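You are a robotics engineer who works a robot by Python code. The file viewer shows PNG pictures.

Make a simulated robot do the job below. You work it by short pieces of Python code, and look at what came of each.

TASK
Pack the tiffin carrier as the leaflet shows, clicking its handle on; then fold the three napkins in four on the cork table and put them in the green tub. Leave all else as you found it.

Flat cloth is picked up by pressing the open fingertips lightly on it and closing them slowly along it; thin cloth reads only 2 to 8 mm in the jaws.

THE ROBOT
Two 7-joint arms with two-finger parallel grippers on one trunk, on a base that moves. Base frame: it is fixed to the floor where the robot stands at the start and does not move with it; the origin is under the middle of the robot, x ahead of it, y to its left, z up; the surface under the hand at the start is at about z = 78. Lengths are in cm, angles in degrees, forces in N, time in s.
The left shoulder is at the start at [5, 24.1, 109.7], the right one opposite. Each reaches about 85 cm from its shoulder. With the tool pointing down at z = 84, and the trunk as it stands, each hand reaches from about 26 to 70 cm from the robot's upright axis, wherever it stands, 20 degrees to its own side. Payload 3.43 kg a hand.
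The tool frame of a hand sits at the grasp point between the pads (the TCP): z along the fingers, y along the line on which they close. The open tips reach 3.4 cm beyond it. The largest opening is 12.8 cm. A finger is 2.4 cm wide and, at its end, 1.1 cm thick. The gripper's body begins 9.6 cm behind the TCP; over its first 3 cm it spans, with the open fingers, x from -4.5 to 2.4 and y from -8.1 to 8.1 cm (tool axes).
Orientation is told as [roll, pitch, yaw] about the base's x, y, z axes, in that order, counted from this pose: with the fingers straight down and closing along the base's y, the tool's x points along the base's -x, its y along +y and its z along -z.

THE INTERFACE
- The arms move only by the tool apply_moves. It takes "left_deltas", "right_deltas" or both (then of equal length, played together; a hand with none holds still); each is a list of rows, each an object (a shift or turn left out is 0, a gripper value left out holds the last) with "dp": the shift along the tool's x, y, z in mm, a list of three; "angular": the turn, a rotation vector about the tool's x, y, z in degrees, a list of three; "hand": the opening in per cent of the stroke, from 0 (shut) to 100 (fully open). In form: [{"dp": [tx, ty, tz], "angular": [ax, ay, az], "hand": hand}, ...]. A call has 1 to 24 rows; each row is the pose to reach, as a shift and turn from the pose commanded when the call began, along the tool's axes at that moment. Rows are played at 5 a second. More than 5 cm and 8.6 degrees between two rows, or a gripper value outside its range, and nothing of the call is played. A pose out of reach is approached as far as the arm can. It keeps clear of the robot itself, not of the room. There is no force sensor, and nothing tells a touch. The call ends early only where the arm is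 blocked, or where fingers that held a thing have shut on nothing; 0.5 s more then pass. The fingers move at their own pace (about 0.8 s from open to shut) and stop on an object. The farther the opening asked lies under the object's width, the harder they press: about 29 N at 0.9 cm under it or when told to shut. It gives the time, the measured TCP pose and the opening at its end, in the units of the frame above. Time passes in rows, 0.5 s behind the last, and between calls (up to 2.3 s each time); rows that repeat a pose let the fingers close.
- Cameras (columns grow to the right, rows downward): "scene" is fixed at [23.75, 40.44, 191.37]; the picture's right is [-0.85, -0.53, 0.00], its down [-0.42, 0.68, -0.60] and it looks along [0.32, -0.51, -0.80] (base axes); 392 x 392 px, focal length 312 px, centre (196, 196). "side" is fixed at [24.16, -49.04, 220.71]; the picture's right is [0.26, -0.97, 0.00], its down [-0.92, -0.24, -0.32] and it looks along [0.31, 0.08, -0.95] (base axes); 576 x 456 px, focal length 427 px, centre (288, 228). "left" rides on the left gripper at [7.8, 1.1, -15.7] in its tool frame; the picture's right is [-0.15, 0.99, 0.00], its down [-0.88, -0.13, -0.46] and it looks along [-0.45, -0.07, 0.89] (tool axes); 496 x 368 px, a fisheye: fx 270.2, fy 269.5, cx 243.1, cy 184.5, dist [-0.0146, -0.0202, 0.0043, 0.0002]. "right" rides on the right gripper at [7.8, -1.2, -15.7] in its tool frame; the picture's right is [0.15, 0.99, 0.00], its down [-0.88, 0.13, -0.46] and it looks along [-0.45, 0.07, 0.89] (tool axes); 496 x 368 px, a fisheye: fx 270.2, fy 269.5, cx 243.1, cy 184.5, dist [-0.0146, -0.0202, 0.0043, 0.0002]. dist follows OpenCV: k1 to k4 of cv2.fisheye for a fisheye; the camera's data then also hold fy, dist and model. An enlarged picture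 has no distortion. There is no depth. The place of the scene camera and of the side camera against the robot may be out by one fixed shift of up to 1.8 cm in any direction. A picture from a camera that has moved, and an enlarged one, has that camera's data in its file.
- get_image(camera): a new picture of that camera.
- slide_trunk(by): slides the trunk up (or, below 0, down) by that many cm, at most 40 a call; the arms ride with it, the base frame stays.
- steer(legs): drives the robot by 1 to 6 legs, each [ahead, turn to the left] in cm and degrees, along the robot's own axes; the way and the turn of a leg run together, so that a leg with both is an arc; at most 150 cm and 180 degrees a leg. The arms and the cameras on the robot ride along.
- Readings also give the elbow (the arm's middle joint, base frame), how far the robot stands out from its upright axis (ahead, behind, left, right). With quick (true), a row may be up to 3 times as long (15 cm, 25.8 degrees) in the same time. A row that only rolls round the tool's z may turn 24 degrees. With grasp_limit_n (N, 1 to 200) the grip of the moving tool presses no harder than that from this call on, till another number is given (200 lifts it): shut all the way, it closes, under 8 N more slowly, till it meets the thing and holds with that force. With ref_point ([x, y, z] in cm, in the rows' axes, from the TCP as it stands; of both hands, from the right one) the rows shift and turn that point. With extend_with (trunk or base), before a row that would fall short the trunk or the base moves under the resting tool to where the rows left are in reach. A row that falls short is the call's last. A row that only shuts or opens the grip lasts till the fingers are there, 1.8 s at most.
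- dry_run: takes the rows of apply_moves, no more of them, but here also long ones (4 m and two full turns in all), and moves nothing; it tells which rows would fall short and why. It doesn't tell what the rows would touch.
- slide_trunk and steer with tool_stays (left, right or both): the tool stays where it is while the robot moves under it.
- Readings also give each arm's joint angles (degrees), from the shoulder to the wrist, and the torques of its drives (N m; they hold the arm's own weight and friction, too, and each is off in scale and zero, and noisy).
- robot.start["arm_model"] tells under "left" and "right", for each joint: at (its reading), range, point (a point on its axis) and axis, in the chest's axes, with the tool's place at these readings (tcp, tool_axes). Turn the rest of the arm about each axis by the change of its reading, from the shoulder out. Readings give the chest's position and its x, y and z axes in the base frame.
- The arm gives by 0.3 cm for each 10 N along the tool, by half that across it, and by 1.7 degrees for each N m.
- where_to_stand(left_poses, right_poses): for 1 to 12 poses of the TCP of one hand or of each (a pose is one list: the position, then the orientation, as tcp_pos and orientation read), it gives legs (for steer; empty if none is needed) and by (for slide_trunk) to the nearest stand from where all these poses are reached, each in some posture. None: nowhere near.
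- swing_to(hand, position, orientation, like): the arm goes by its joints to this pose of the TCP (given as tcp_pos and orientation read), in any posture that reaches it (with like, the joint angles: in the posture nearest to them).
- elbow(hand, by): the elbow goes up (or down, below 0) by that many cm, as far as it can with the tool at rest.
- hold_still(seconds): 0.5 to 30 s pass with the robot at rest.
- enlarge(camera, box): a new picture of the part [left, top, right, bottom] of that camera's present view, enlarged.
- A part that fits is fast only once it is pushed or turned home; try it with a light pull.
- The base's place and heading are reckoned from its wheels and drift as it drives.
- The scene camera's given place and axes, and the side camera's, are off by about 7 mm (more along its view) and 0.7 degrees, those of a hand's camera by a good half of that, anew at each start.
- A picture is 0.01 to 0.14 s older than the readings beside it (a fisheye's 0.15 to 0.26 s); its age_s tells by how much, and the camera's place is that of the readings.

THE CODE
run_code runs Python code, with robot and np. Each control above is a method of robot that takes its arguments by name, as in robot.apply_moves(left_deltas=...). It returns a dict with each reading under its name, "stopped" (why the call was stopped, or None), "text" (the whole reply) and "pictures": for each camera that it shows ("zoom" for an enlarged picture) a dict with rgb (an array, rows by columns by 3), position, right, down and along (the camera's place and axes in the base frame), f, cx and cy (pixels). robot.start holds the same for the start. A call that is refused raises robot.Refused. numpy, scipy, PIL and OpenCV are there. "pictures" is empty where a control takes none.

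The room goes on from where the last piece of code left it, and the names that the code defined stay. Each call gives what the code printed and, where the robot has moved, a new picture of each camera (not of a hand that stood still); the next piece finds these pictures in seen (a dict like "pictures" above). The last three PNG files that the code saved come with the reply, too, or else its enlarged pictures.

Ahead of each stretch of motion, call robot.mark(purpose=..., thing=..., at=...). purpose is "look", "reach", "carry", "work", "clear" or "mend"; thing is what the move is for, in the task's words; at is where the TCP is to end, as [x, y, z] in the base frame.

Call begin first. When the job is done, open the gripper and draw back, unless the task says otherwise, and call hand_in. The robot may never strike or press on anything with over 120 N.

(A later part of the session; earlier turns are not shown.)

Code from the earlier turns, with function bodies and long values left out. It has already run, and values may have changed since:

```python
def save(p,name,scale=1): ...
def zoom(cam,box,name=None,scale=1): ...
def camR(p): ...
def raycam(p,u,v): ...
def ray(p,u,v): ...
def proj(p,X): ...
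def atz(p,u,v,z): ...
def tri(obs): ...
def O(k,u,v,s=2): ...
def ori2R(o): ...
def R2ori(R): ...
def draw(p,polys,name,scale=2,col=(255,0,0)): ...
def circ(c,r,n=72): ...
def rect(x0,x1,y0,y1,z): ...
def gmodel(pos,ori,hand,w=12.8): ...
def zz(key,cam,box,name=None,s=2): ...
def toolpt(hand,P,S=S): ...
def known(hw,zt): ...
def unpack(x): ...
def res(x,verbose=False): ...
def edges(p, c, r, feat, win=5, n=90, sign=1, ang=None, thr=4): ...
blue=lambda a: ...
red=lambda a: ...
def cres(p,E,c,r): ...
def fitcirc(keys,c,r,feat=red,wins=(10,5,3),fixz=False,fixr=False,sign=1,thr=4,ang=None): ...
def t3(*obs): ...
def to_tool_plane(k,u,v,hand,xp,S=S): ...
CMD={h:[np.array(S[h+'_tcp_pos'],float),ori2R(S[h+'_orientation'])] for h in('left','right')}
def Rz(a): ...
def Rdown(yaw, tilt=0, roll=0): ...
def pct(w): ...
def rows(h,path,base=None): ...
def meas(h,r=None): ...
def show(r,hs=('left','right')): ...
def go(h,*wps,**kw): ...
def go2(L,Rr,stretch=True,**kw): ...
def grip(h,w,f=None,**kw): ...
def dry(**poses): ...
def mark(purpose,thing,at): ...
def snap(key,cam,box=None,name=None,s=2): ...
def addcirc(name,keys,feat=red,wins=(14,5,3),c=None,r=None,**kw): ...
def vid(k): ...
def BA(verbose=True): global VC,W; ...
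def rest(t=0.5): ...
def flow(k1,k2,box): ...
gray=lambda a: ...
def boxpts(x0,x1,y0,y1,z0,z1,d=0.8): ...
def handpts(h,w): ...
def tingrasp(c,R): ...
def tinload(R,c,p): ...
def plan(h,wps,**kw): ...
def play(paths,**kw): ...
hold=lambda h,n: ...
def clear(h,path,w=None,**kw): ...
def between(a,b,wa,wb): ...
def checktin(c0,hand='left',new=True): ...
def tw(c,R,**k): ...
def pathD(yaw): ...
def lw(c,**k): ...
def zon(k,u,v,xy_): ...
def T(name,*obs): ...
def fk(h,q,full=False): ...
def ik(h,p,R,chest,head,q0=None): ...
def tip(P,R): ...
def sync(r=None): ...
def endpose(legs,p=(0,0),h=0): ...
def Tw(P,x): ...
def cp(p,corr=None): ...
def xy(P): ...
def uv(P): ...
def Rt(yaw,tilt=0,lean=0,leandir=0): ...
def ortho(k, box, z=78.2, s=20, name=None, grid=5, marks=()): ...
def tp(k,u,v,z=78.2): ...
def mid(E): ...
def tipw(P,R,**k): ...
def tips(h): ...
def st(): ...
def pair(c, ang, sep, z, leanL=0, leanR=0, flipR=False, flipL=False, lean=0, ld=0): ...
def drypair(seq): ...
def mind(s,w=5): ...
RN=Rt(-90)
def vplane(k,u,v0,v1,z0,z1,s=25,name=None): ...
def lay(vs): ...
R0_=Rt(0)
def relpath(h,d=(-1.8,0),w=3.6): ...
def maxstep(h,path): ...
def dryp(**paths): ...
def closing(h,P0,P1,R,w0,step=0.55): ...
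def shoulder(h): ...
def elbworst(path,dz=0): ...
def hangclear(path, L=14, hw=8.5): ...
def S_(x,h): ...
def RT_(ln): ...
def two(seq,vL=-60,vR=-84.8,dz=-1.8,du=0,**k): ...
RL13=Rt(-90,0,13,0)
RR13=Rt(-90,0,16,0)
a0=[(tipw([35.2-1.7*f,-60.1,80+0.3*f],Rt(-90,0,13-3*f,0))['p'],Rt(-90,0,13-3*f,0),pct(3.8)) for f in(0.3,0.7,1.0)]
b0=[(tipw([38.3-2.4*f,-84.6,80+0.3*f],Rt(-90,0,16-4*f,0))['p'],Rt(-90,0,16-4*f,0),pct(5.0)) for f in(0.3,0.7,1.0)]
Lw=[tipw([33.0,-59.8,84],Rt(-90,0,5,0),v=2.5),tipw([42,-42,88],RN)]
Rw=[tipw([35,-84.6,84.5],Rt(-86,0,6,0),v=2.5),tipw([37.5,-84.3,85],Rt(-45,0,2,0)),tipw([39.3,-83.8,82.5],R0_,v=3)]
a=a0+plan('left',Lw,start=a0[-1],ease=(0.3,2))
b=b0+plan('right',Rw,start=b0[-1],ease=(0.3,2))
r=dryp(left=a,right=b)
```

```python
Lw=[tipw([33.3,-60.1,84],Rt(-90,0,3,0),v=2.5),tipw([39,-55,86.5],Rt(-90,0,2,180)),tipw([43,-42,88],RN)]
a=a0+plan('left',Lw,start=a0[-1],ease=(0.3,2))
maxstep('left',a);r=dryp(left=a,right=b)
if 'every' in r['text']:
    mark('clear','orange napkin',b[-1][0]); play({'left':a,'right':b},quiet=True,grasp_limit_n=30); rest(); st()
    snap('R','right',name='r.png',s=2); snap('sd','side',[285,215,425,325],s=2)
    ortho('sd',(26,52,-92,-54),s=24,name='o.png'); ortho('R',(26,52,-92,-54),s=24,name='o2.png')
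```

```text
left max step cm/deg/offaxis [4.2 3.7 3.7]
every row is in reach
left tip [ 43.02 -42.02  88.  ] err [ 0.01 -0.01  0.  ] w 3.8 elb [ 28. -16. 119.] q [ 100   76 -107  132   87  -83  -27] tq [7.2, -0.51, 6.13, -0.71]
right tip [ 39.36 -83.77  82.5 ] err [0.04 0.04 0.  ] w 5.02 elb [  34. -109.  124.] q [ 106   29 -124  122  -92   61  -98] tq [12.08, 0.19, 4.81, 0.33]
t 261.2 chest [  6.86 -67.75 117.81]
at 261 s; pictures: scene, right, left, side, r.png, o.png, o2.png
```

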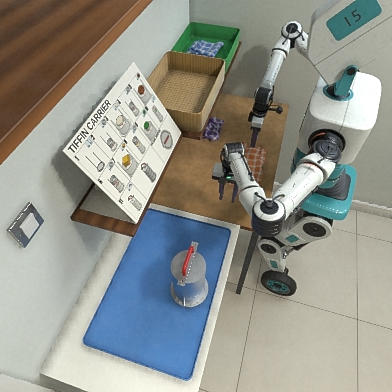

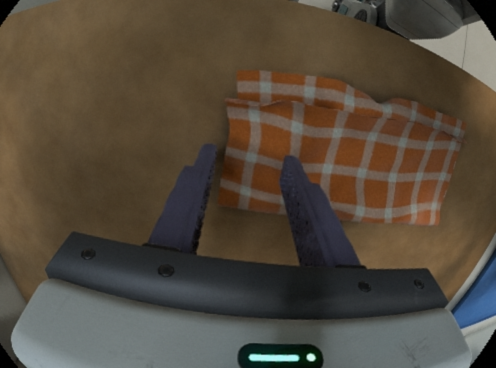

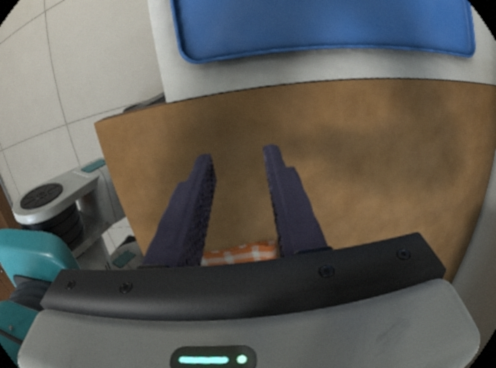

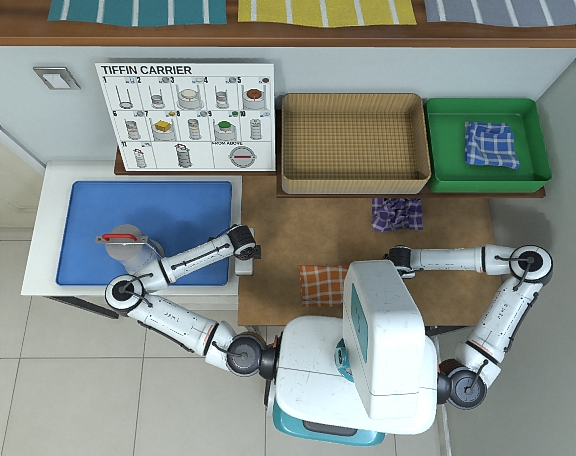

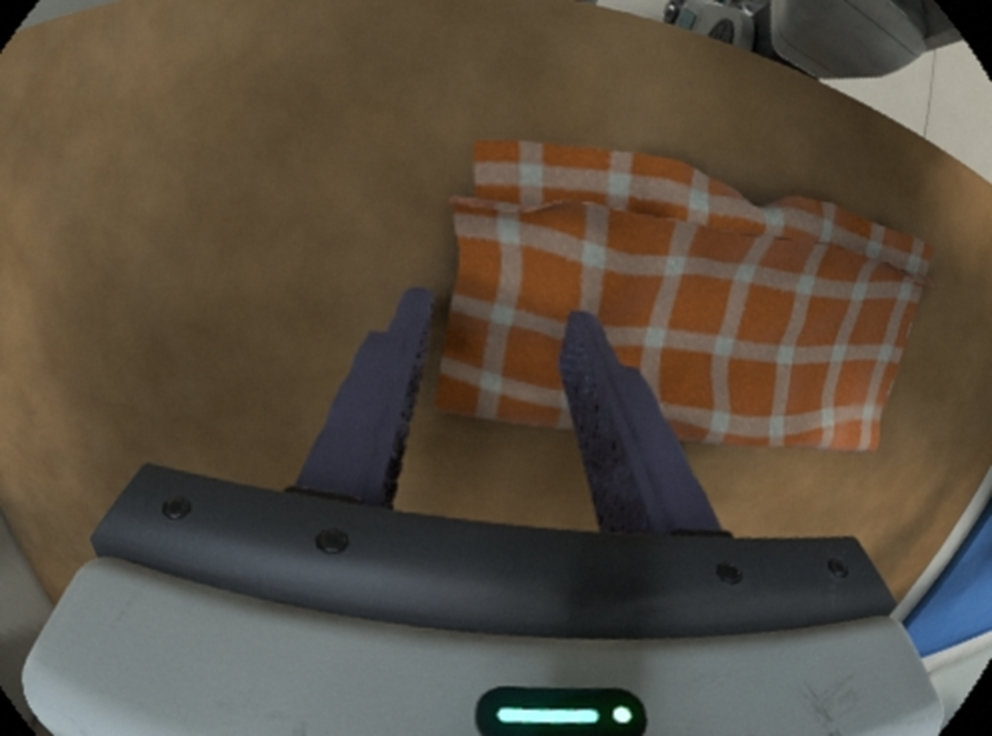

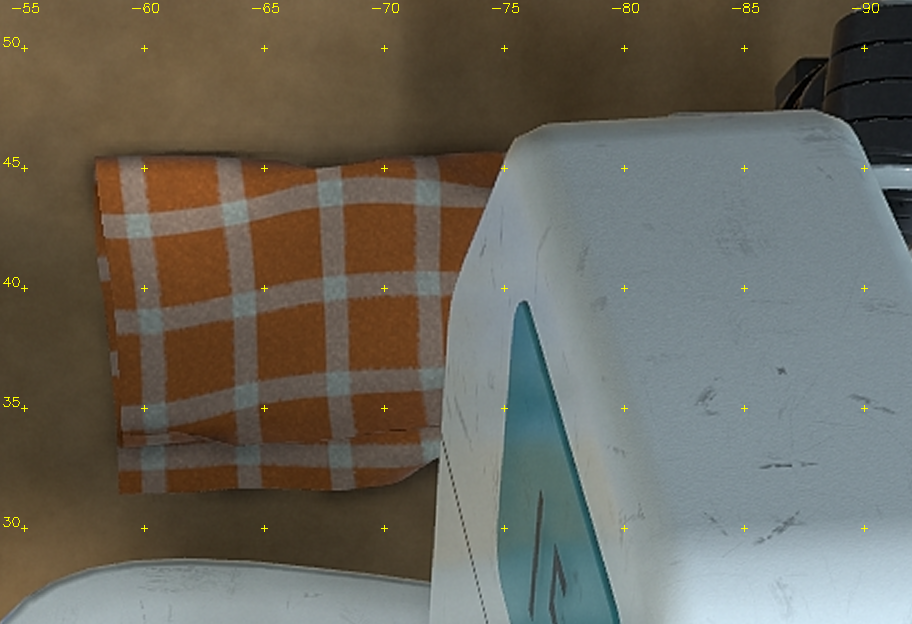

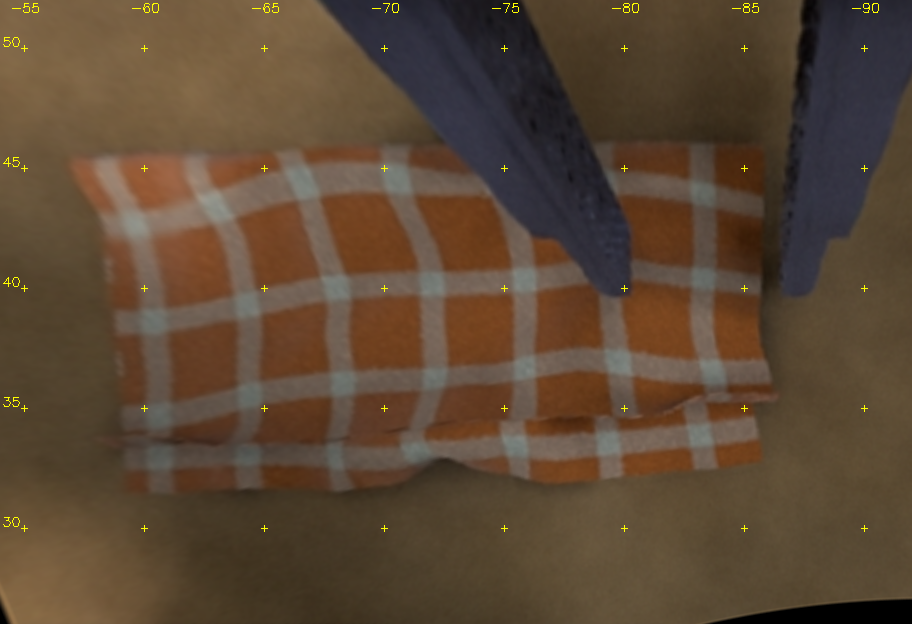

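```python
Rs=Rt(0,0,0.7,90)
P0=[40.3,-83.7,78.0];P1=[39.3,-81.7,78.0]
b=plan('right',[tipw([40.3,-83.7,79.2],Rs,v=1.5),tipw(P0,Rs,v=0.8)])
cb=closing('right',P0,P1,Rs,5.0)
mark('work','orange napkin',cb[-1][0])
play({'right':b+[b[-1]]+cb},quiet=True,grasp_limit_n=15); st()
snap('R','right',name='r.png',s=2); ortho('R',(26,52,-92,-54),s=24,name='o2.png'); snap('Rz','right',[190,70,320,200],name='z.png',s=2);
```

```text
left tip [ 42.99 -41.99  87.99] err [-0.02  0.01 -0.01] w 3.8 elb [ 28. -16. 119.] q [ 100   77 -107  132   86  -83  -27] tq [6.9, -0.08, 5.85, -0.64]
right tip [ 39.38 -81.57  78.15] err [0.03 0.12 0.15] w 0.3 elb [  36. -107.  121.] q [  98   25 -125  118  -99   58  -93] tq [10.35, 0.01, 3.85, 0.58]
t 264.8 chest [  6.84 -67.73 117.82]
at 265 s; pictures: scene, right, side, r.png, o2.png, z.png
```

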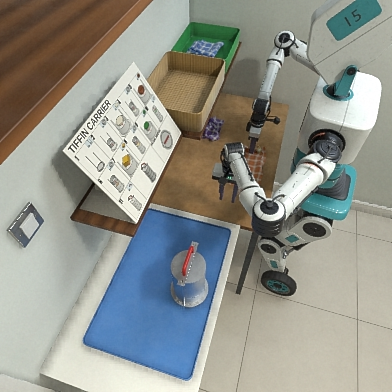

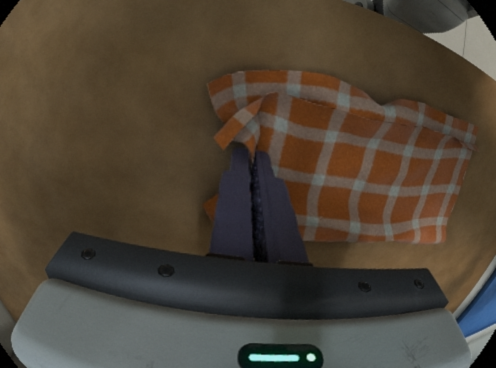

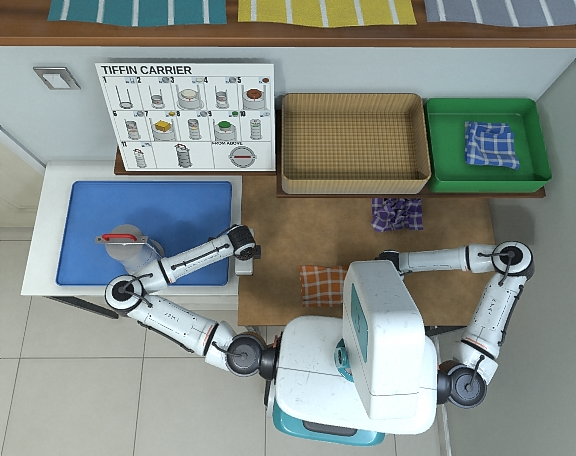

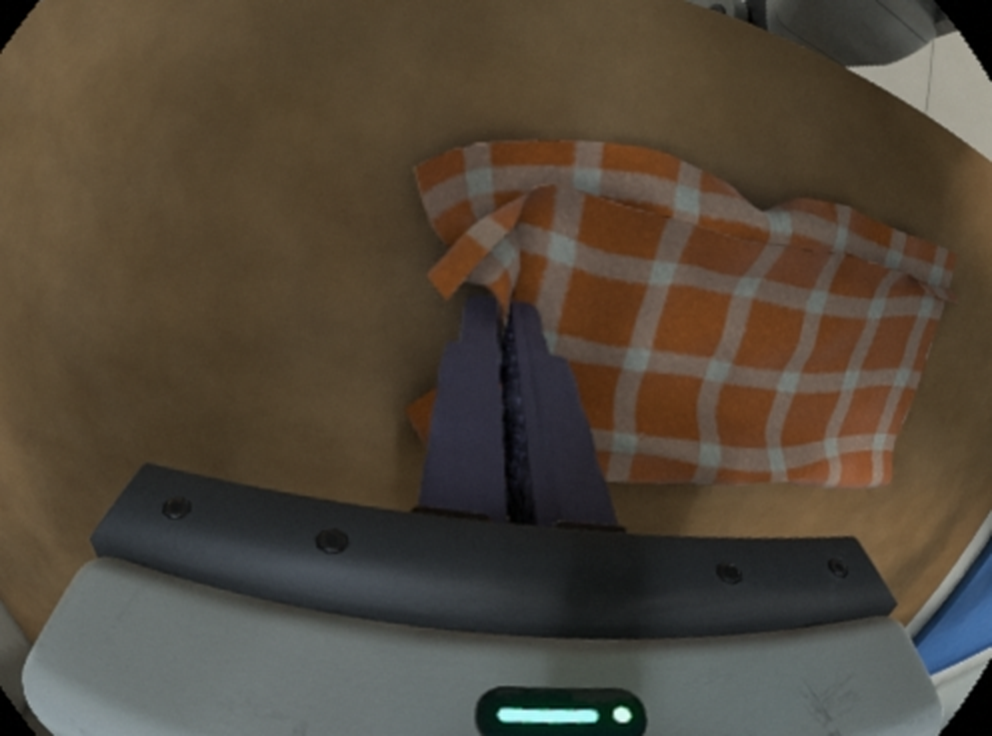

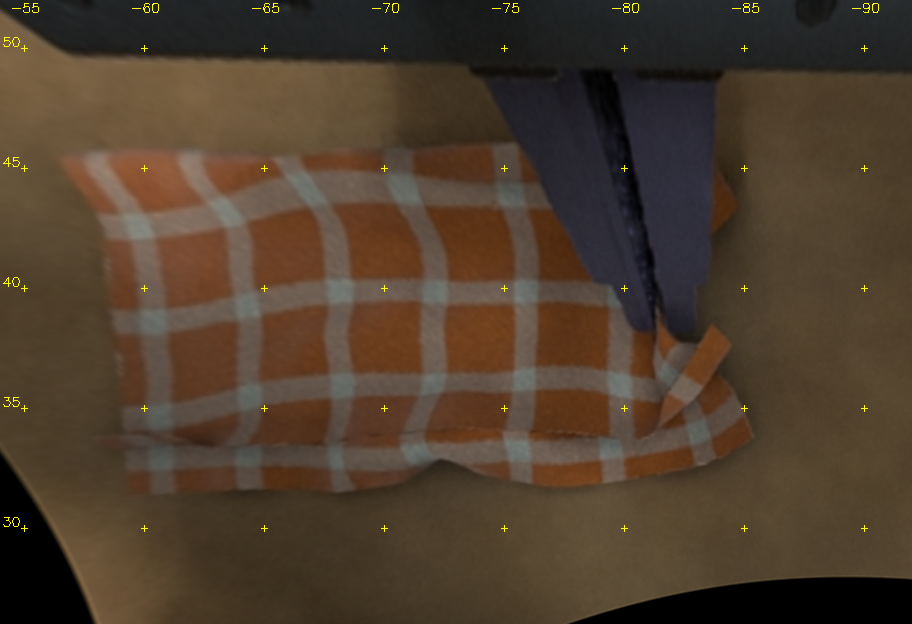

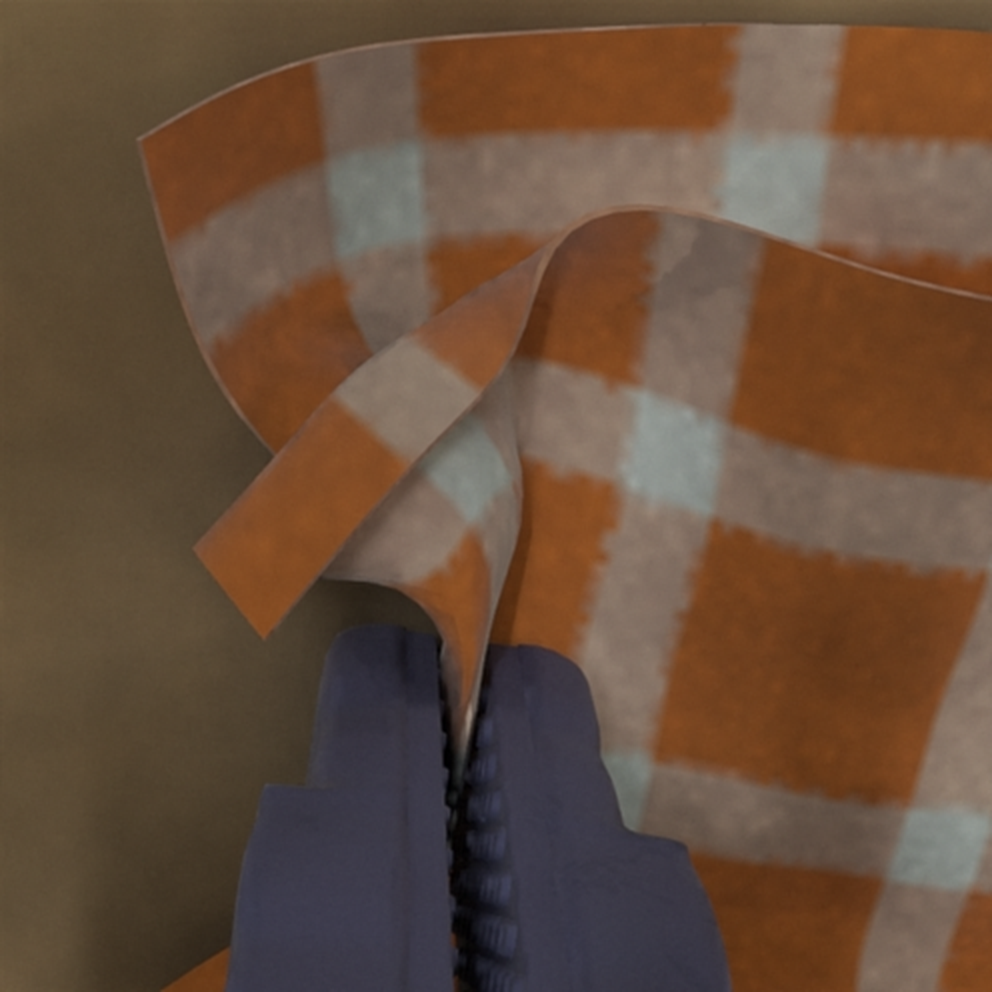

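```python
Rf=Rt(0,0,12,-90)
w=[tipw([39.3,-79.8,81.8],R0_,v=2),tipw([39.0,-73,86.0],Rt(0,0,5,-90),v=2.2),tipw([38.7,-67.5,84.0],Rt(0,0,10,-90),v=2.2),tipw([38.6,-63.8,80.3],Rf,v=1.8)]
b=plan('right',w); between([CMD['left']+[0]],b,4,0); r=dryp(right=b+[(tipw([38.6,-61.5,81],Rt(0,0,9,-90))['p'],Rt(0,0,9,-90),None)])
if 'every' in r['text']:
    mark('work','orange napkin',b[-1][0]); play({'right':b},quiet=True); rest(); st()
    snap('R','right',name='r.png',s=2); ortho('R',(26,52,-82,-52),s=24,name='o2.png')
```

```text
hands [29. 28. 26. 24. 22. 19. 17. 15. 12. 10.  9.  8.  7.  6.]
every row is in reach
left tip [ 43.01 -42.    87.99] err [ 0.    0.01 -0.01] w 3.8 elb [ 28. -16. 119.] q [ 101   76 -108  132   87  -83  -27] tq [6.95, -0.91, 6.02, -0.58]
right tip [ 38.64 -63.78  80.25] err [ 0.04  0.01 -0.05] w 0.3 elb [ 39. -86. 119.] q [  95  -17 -114   88  -83   76  -85] tq [11.62, 0.03, 5.85, -0.88]
t 268.7 chest [  6.87 -67.74 117.79]
at 269 s; pictures: scene, right, side, r.png, o2.png
```

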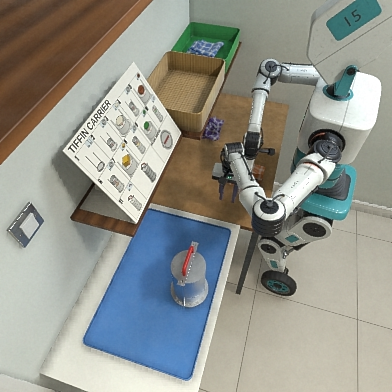

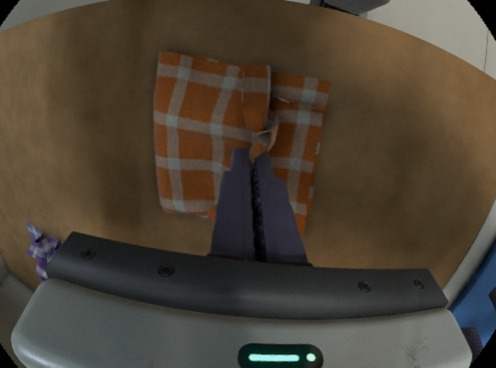

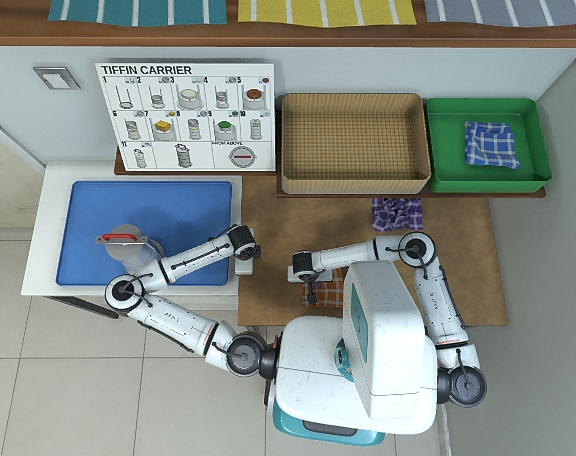

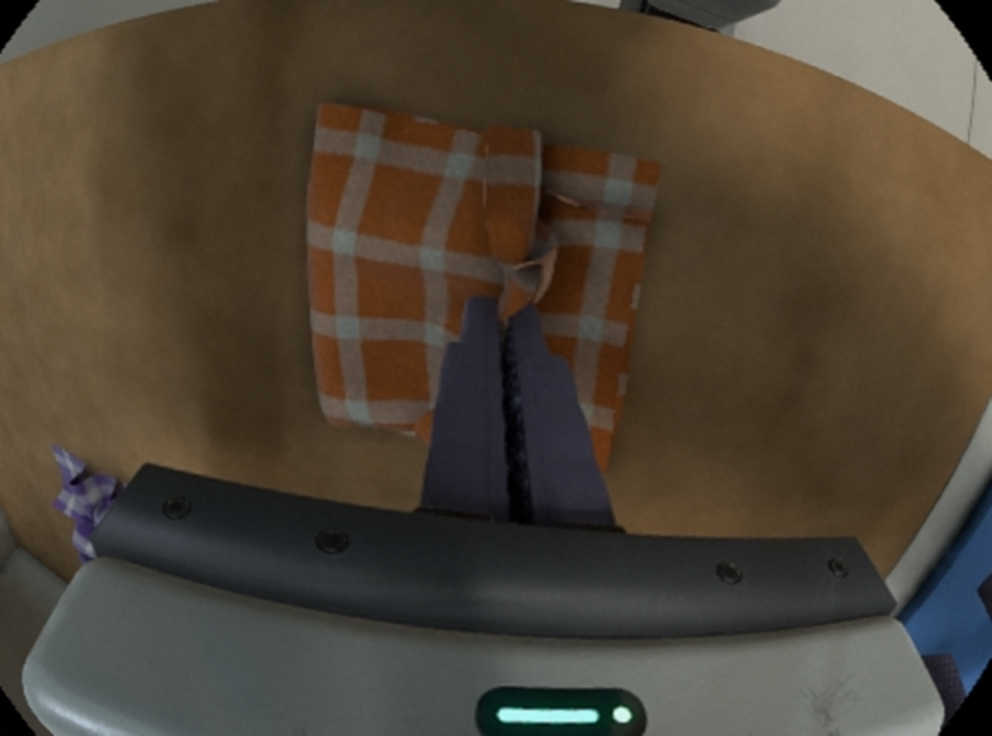

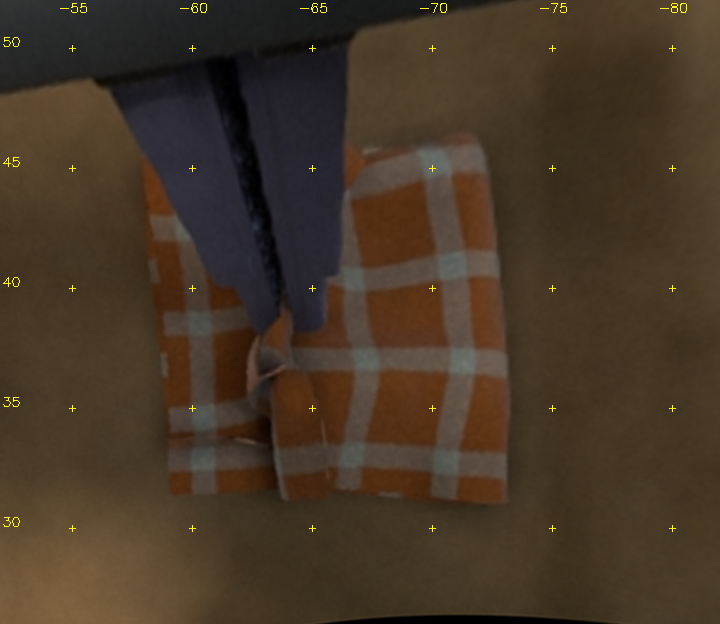

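```python
Rf=Rt(0,0,10,-90)
b=plan('right',[tipw([38.7,-61.6,80.3],Rf,v=1.2)],ease=(1,1)); b=[(p,Q,0) for p,Q,g in b]
for f in(0.3,0.7,1.0):
    R=Rt(0,0,10-5*f,-90); b.append((tipw([38.7,-61.6+2.1*f,80.3+0.4*f],R)['p'],R,pct(4.6)))
b+=plan('right',[tipw([38.7,-59.0,84],Rt(0,0,3,-90),v=2),tipw([38.7,-68.5,83.5],R0_,v=3.5)],start=b[-1],ease=(0.3,2))
b=[(p,Q,pct(4.6) if g is None else g) for p,Q,g in b]
between([CMD['left']+[0]],b,4,5); maxstep('right',b); r=dryp(right=b)
if 'every' in r['text']:
    mark('clear','orange napkin',b[-1][0]); play({'right':b},quiet=True,grasp_limit_n=30); rest(); st()
    snap('R','right',name='r.png',s=2); ortho('R',(26,52,-82,-52),s=24,name='o2.png'); snap('sd','side',[285,245,365,315],s=2); ortho('sd',(26,52,-82,-52),s=24,name='o.png')
```

```text
hands [ 6.  5.  5.  5.  5.  5.  5.  6.  9. 12. 15. 15.]
right max step cm/deg/offaxis [3.2 2.  2. ]
every row is in reach
left tip [ 43.01 -42.    87.99] err [ 0.    0.01 -0.01] w 3.8 elb [ 28. -16. 119.] q [ 101   76 -108  133   87  -83  -27] tq [7.02, -1.24, 5.96, -0.59]
right tip [ 38.7  -68.47  83.53] err [-0.    0.03  0.03] w 4.56 elb [ 39. -97. 120.] q [  95    5 -108  108  -90   72  -85] tq [11.77, -0.5, 6.0, -0.59]
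t 271.9 chest [  6.86 -67.75 117.69]
at 272 s; pictures: scene, right, side, r.png, o2.png, o.png
```

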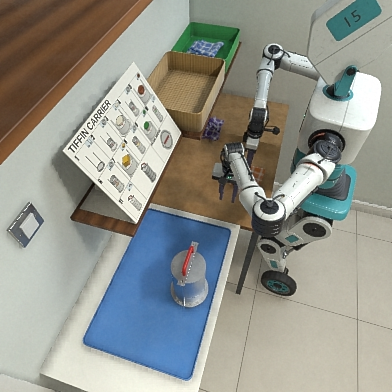

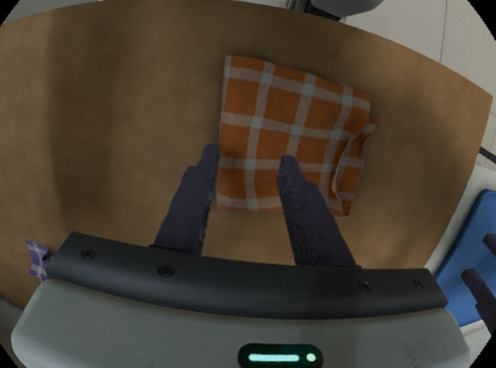

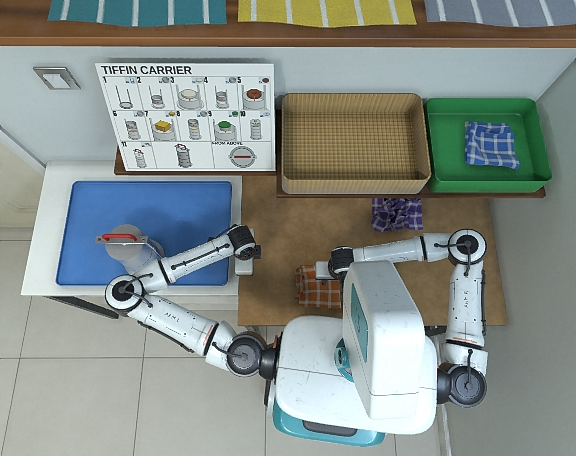

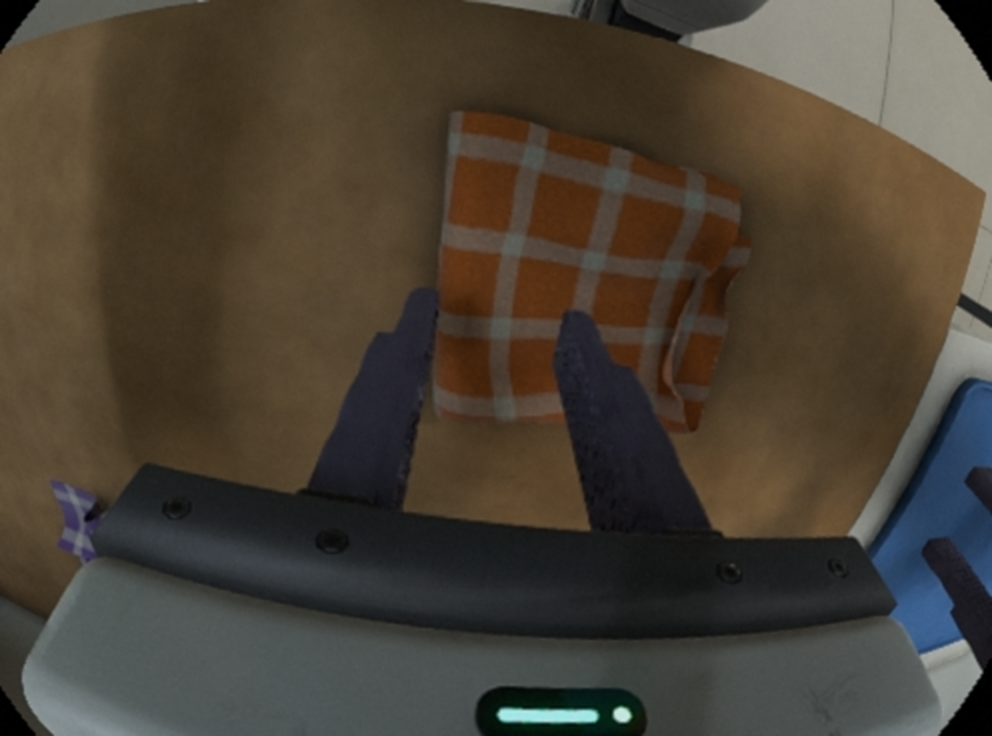

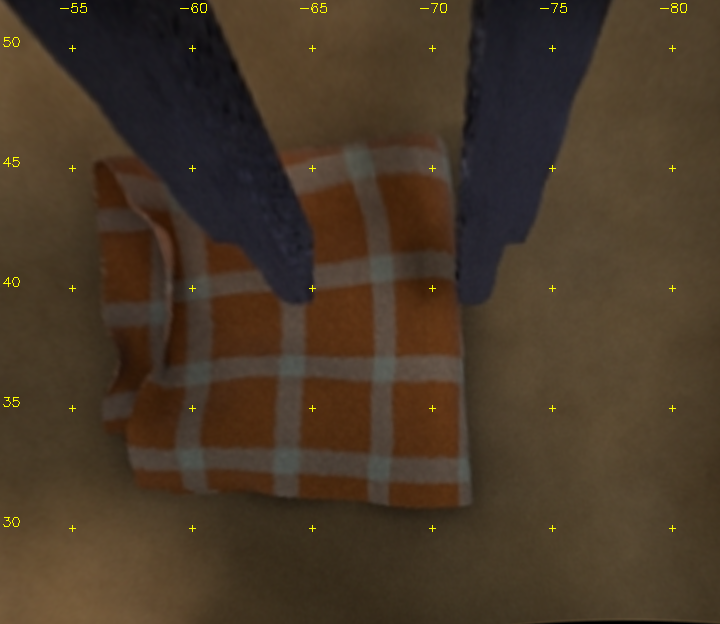

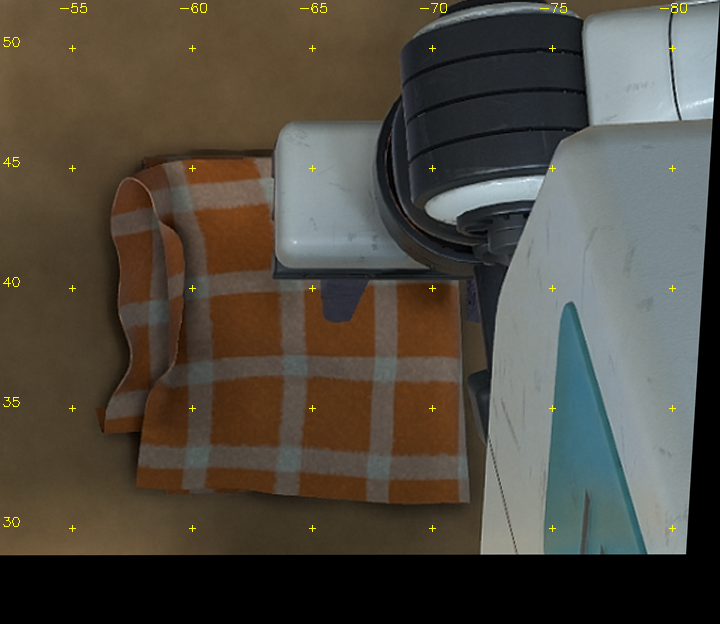

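```python
Rs=Rt(0,0,2.5,90)
P0=[38.3,-70.25,78.1];P1=[38.3,-68.2,78.05]
b=plan('right',[tipw([38.3,-70.25,79.5],Rs,v=2),tipw(P0,Rs,v=0.8)])
cb=closing('right',P0,P1,Rs,4.55)
mark('reach','orange napkin',cb[-1][0])
play({'right':b+[b[-1]]+cb},quiet=True,grasp_limit_n=15); st()
snap('R','right',name='r.png',s=2); ortho('R',(26,52,-82,-52),s=24,name='o2.png'); snap('Rz','right',[190,50,320,180],name='z.png',s=2);
```

```text
left tip [ 42.99 -41.99  87.99] err [-0.02  0.01 -0.01] w 3.8 elb [ 28. -16. 119.] q [ 101   76 -108  133   87  -83  -27] tq [7.04, -0.37, 6.06, -0.77]
right tip [ 38.32 -68.11  78.21] err [0.   0.09 0.16] w 0.3 elb [ 39. -97. 116.] q [  89    5 -112  107  -98   66  -84] tq [10.05, -0.57, 3.92, 0.35]
t 275.3 chest [  6.84 -67.74 117.7 ]
at 275 s; pictures: scene, right, side, r.png, o2.png, z.png
```

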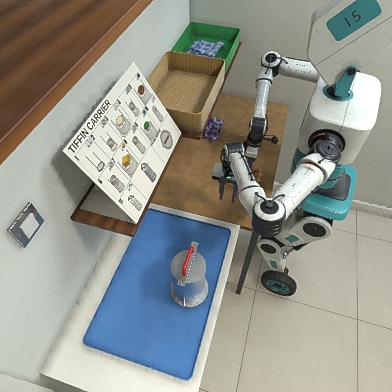

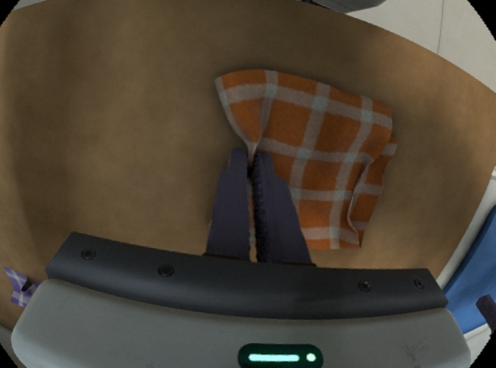

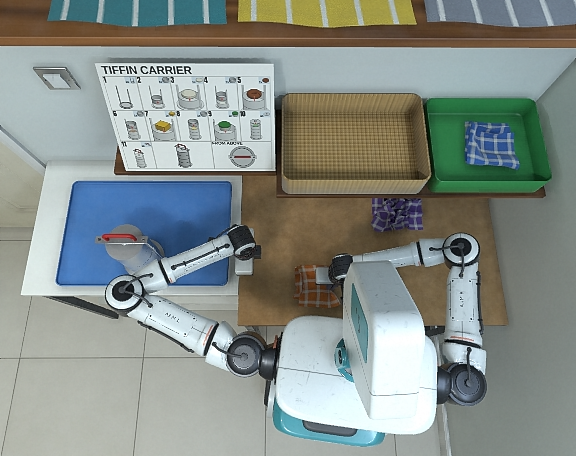

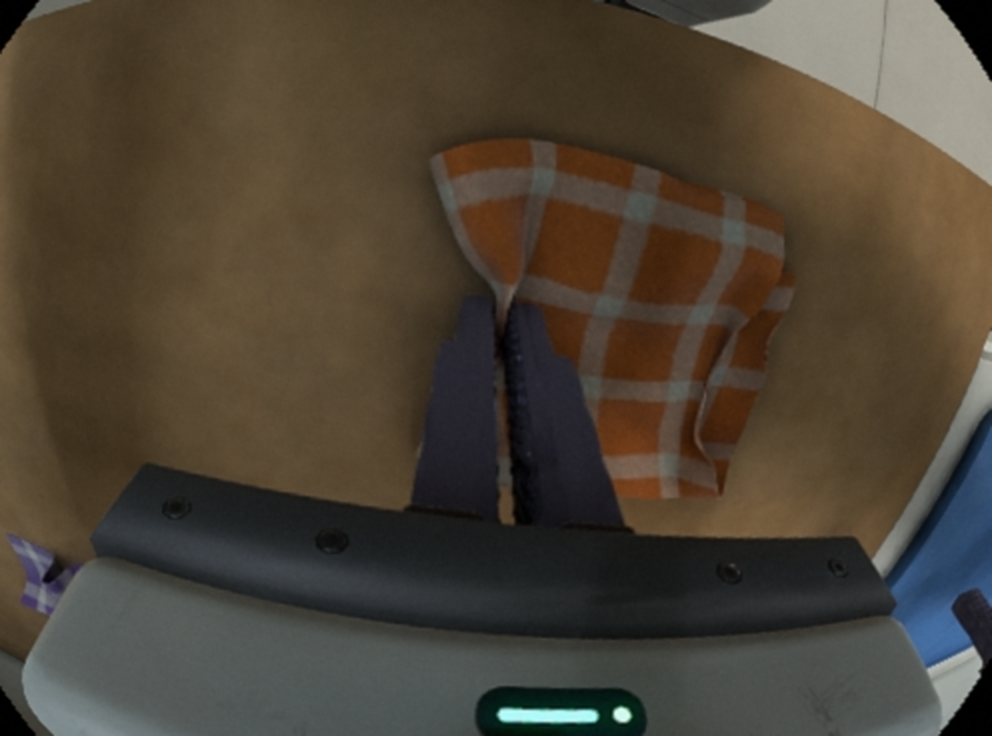

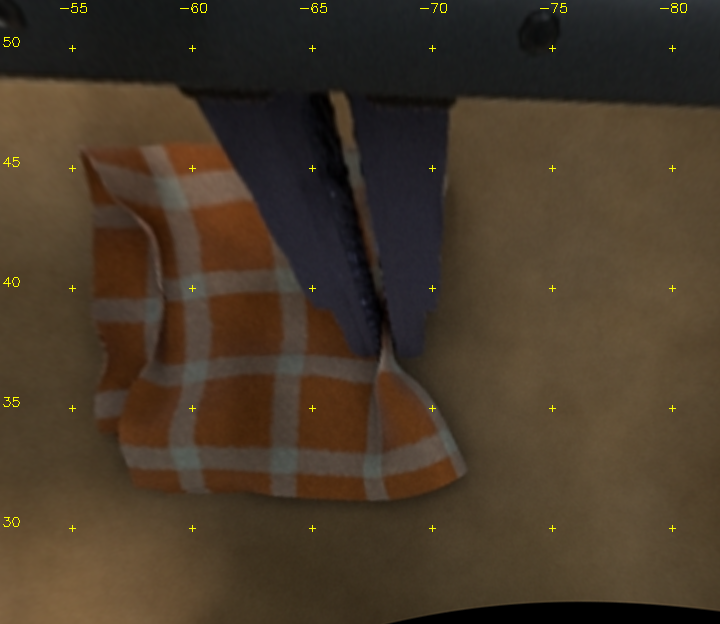

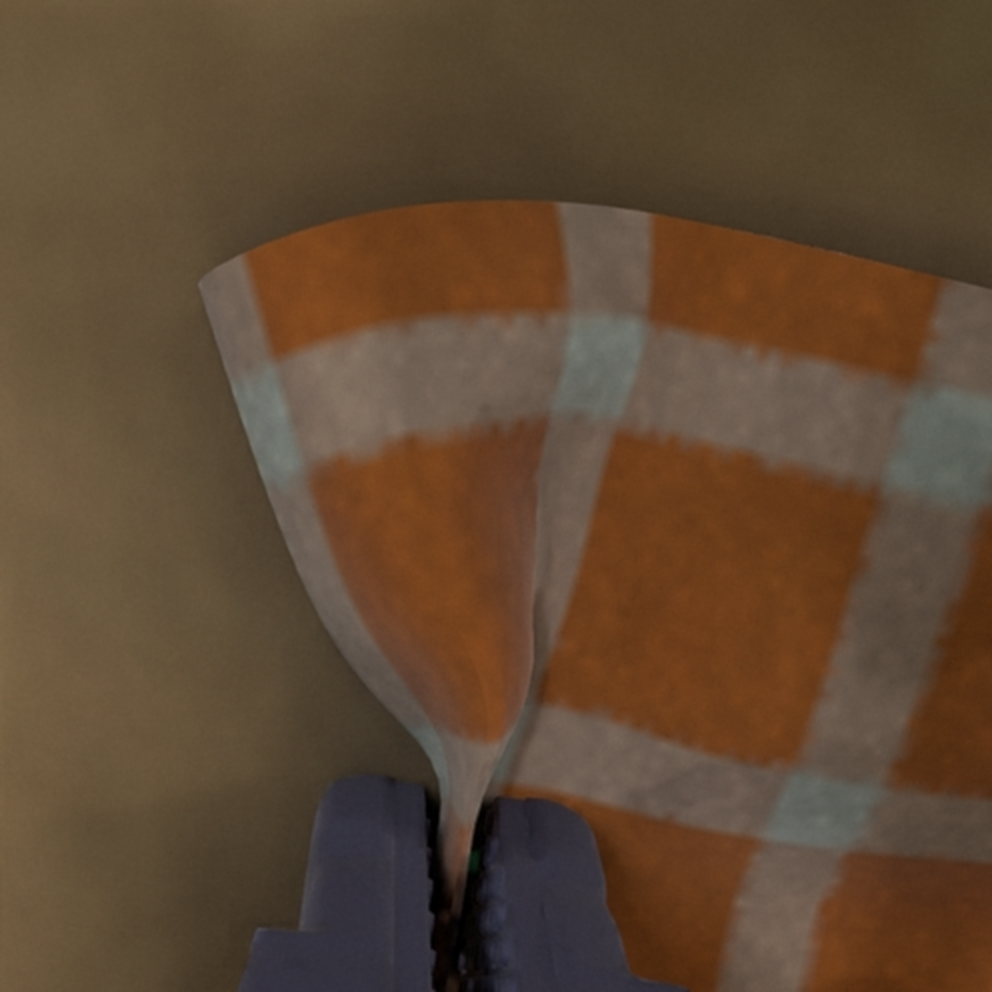

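```python
def RT_(ln,yaw=-92,ld=-4): return Rt(yaw,0,ln,ld)
w1=[tipw([38.3,-67,83],R0_,v=2),tipw([39,-68,90],Rt(-4),v=2.8),tipw([43,-76,112],Rt(-44,0,17,-4)),tipw([46,-87,128],Rt(-80,0,37,-6)),tipw([53,-100,134],RT_(46)),tipw([66,-102,133],RT_(50),v=3.8),tipw([77.5,-102,127],RT_(50),v=3)]
b=plan('right',w1,ease=(2,3)); maxstep('right',b); clear('right',b); hangclear(b,L=12.5,hw=8); elbworst(b); r=dryp(right=b)
w2=[tipw([78.6,-102,124.8],RT_(48),v=1.6),tipw([77.2,-102,122.4],RT_(46),v=1.8),tipw([73.6,-102,119.9],RT_(42),v=2),tipw([66.6,-102,112.8],RT_(32),v=2)]
b2=plan('right',w2,start=S_(b[-1],'right')); clear('right',b2); elbworst(b2); dryp(right=b+b2);
```

```text
right max step cm/deg/offaxis [4.4 7.8 3.9]
right 30 {'basket': (11.5, 29), 'back': (6.7, 29), 'tubB': (10.7, 29), 'tubL': (11.5, 29)}
cloth {'shelf2': (4.5, 29), 'basket': (2.1, 20), 'back': (5.1, 29), 'tubF': (3.2, 22), 'tubB': (3.6, 29), 'tubL': (1.0, 25)}
reach/elbow worst v [(40, -100), (40, -99), (40, -98), (39, -98), (39, -98), (39, -99), (38, -100), (37, -102), (36, -103), (36, -104), (37, -105), (37, -106), (37, -108), (37, -109), (37, -111), (38, -112), (39, -112), (40, -114), (41, -115), (43, -116), (44, -117), (46, -116), (48, -115), (50, -114), (51, -113), (52, -112), (53, -111), (55, -110), (55, -109), (56, -109)]
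every row is in reach
right 12 {'shelf2': (2.2, 11), 'basket': (7.5, 11), 'back': (5.9, 1), 'tubF': (2.4, 11), 'tubB': (7.9, 3), 'tubL': (7.4, 10)}
reach/elbow worst v [(56, -109), (56, -109), (56, -109), (55, -110), (54, -111), (53, -112), (52, -113), (51, -114), (50, -114), (49, -115), (48, -115), (48, -115)]
every row is in reach
at 275 s; pictures: scene, side
```

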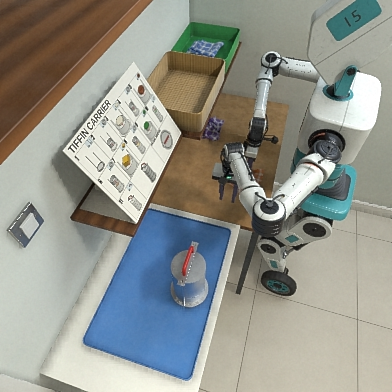

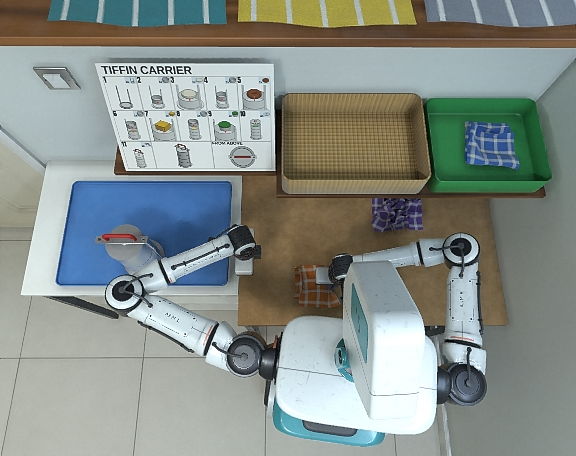

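```python
w1=[tipw([38.3,-67,83],R0_,v=2.2),tipw([39,-68,90],Rt(-6),v=3),tipw([43,-76,112],Rt(-44,0,17,-4)),tipw([46,-88,128],Rt(-80,0,37,-6)),tipw([54,-102.5,133.5],RT_(46))]
b=plan('right',w1,ease=(1.5,3)); print(len(b)); maxstep('right',b); hangclear(b,L=12.5,hw=8); r=dryp(right=b)
if 'every' in r['text']:
    mark('carry','orange napkin',tipw([66.6,-102,112.8],RT_(32))['p']); play({'right':b},quiet=True); rest(); st()
    snap('R','right',name='r.png',s=2); snap('sc','scene',[190,0,300,110],name='sc.png',s=2); snap('sd','side',[416,90,576,240],name='sd.png',s=2)
```

```text
22
right max step cm/deg/offaxis [4.3 7.6 3.8]
cloth {'shelf2': (7.1, 11), 'basket': (2.8, 19), 'tubF': (3.6, 20), 'tubL': (3.8, 20)}
every row is in reach
left tip [ 43.01 -42.    87.99] err [ 0.    0.01 -0.01] w 3.8 elb [ 28. -16. 119.] q [ 101   76 -108  132   87  -83  -27] tq [7.11, -0.85, 6.05, -0.87]
right tip [  53.96 -102.54  133.47] err [-0.04 -0.05 -0.03] w 0.3 elb [  19. -118.  133.] q [138  54 -84  95 -86  95 -52] tq [9.39, -4.77, 4.92, -2.9]
t 280.8 chest [  6.86 -67.75 117.74]
at 281 s; pictures: scene, right, side, r.png, sc.png, sd.png
```

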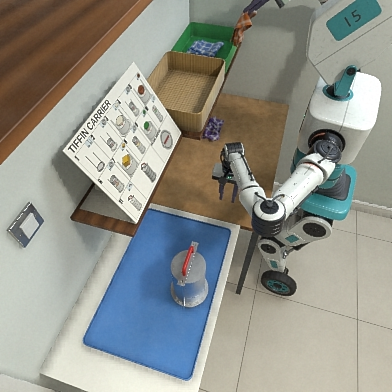

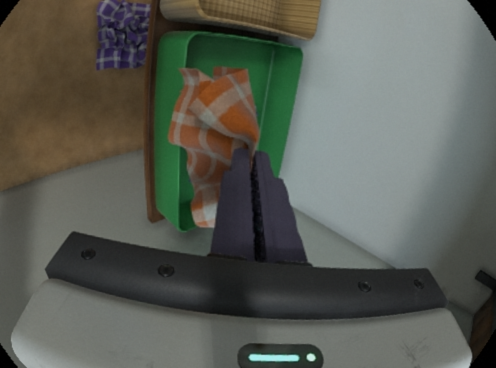

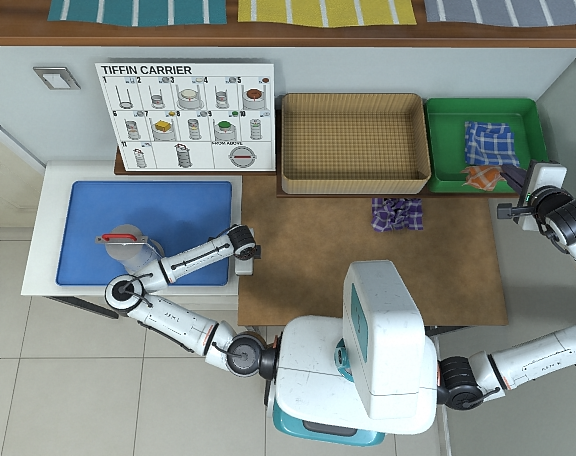

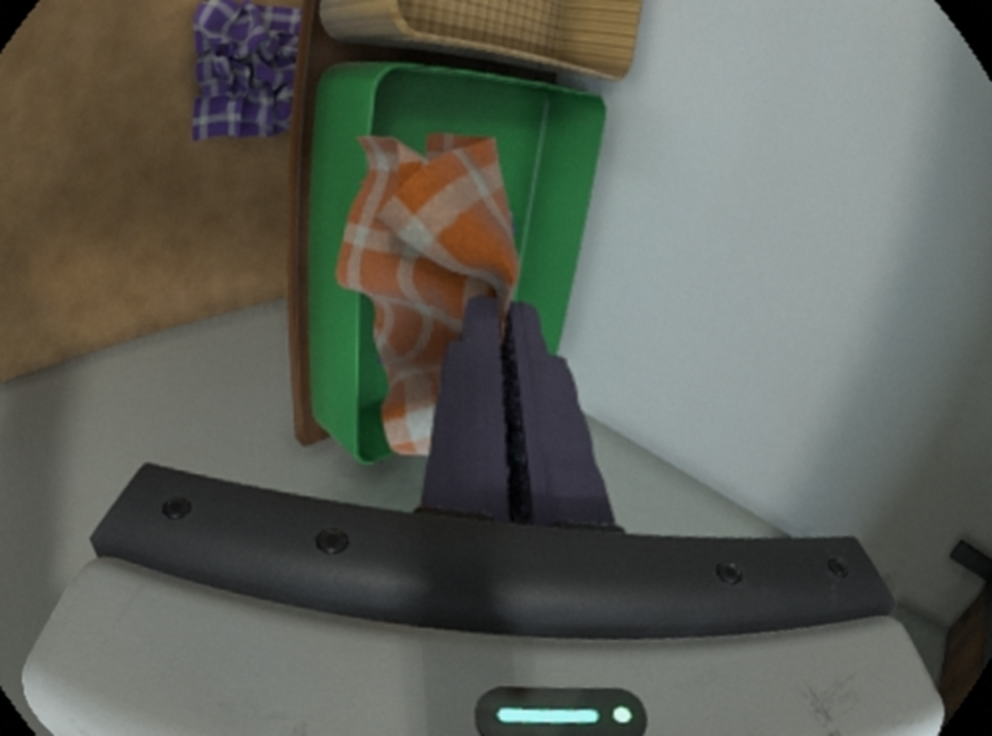

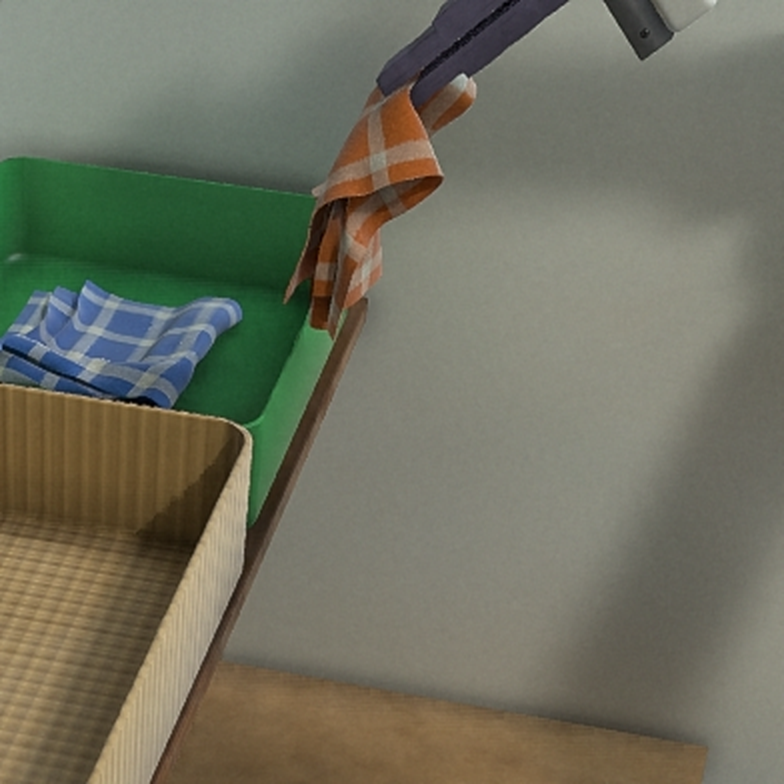

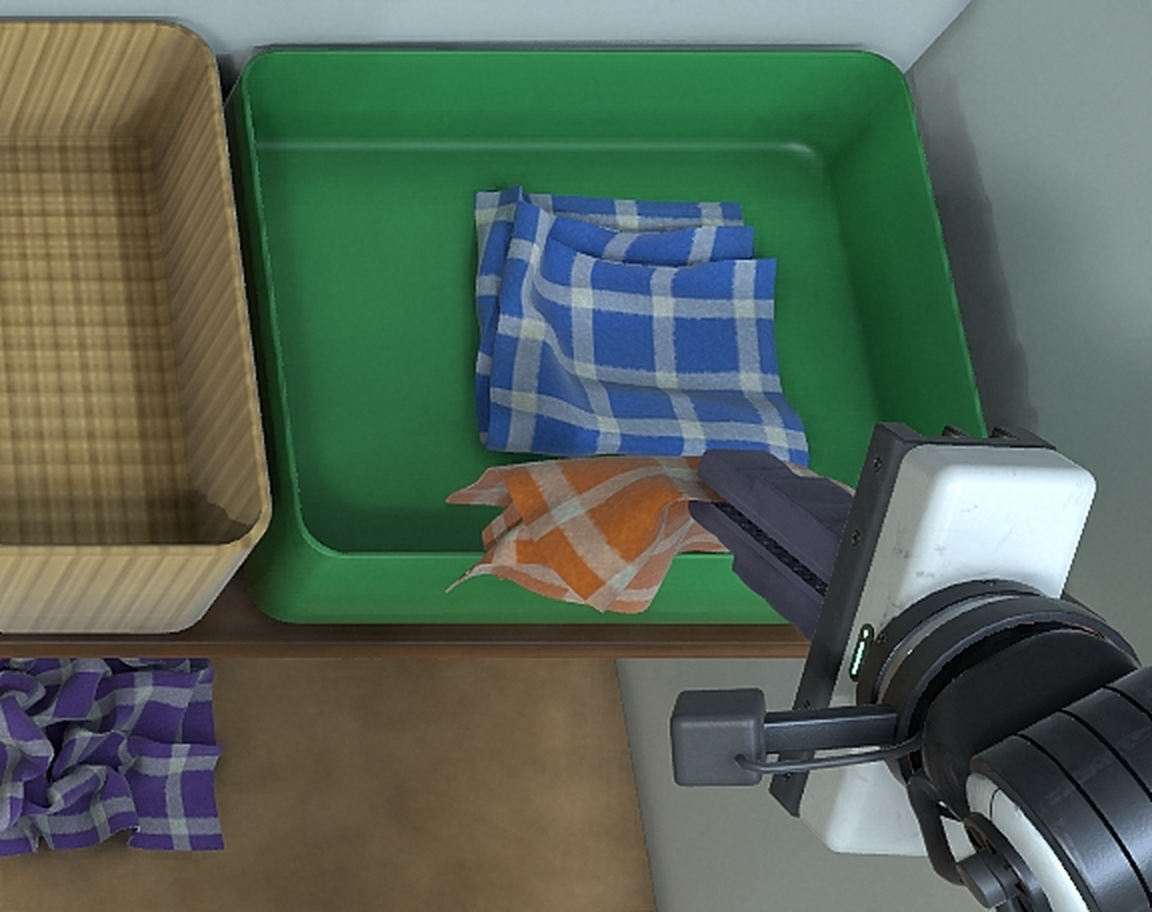

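```python
for obs in ([('sd',447,500),('sc',287,302),('R',428,135)],[('sd',447,591),('sc',333,337),('R',358,138)],[('sd',603,611),('sc',443,177),('R',381,215)],[('sd',640,610),('sc',382,270),('R',338,282)]):
    o=t3(*obs); print(uv(o[0]),o[1])
```

```text
[ 57.82 -96.54 123.48] [0.11 0.05 0.11]
[ 54.81 -96.91 121.55] [0.19 0.09 0.12]
[ 49.75 -98.31 130.93] [0.16 0.03 0.15]
[  53.55 -104.29  122.36] [0.17 0.03 0.18]
at 281 s; pictures: none, as the robot has not moved
```

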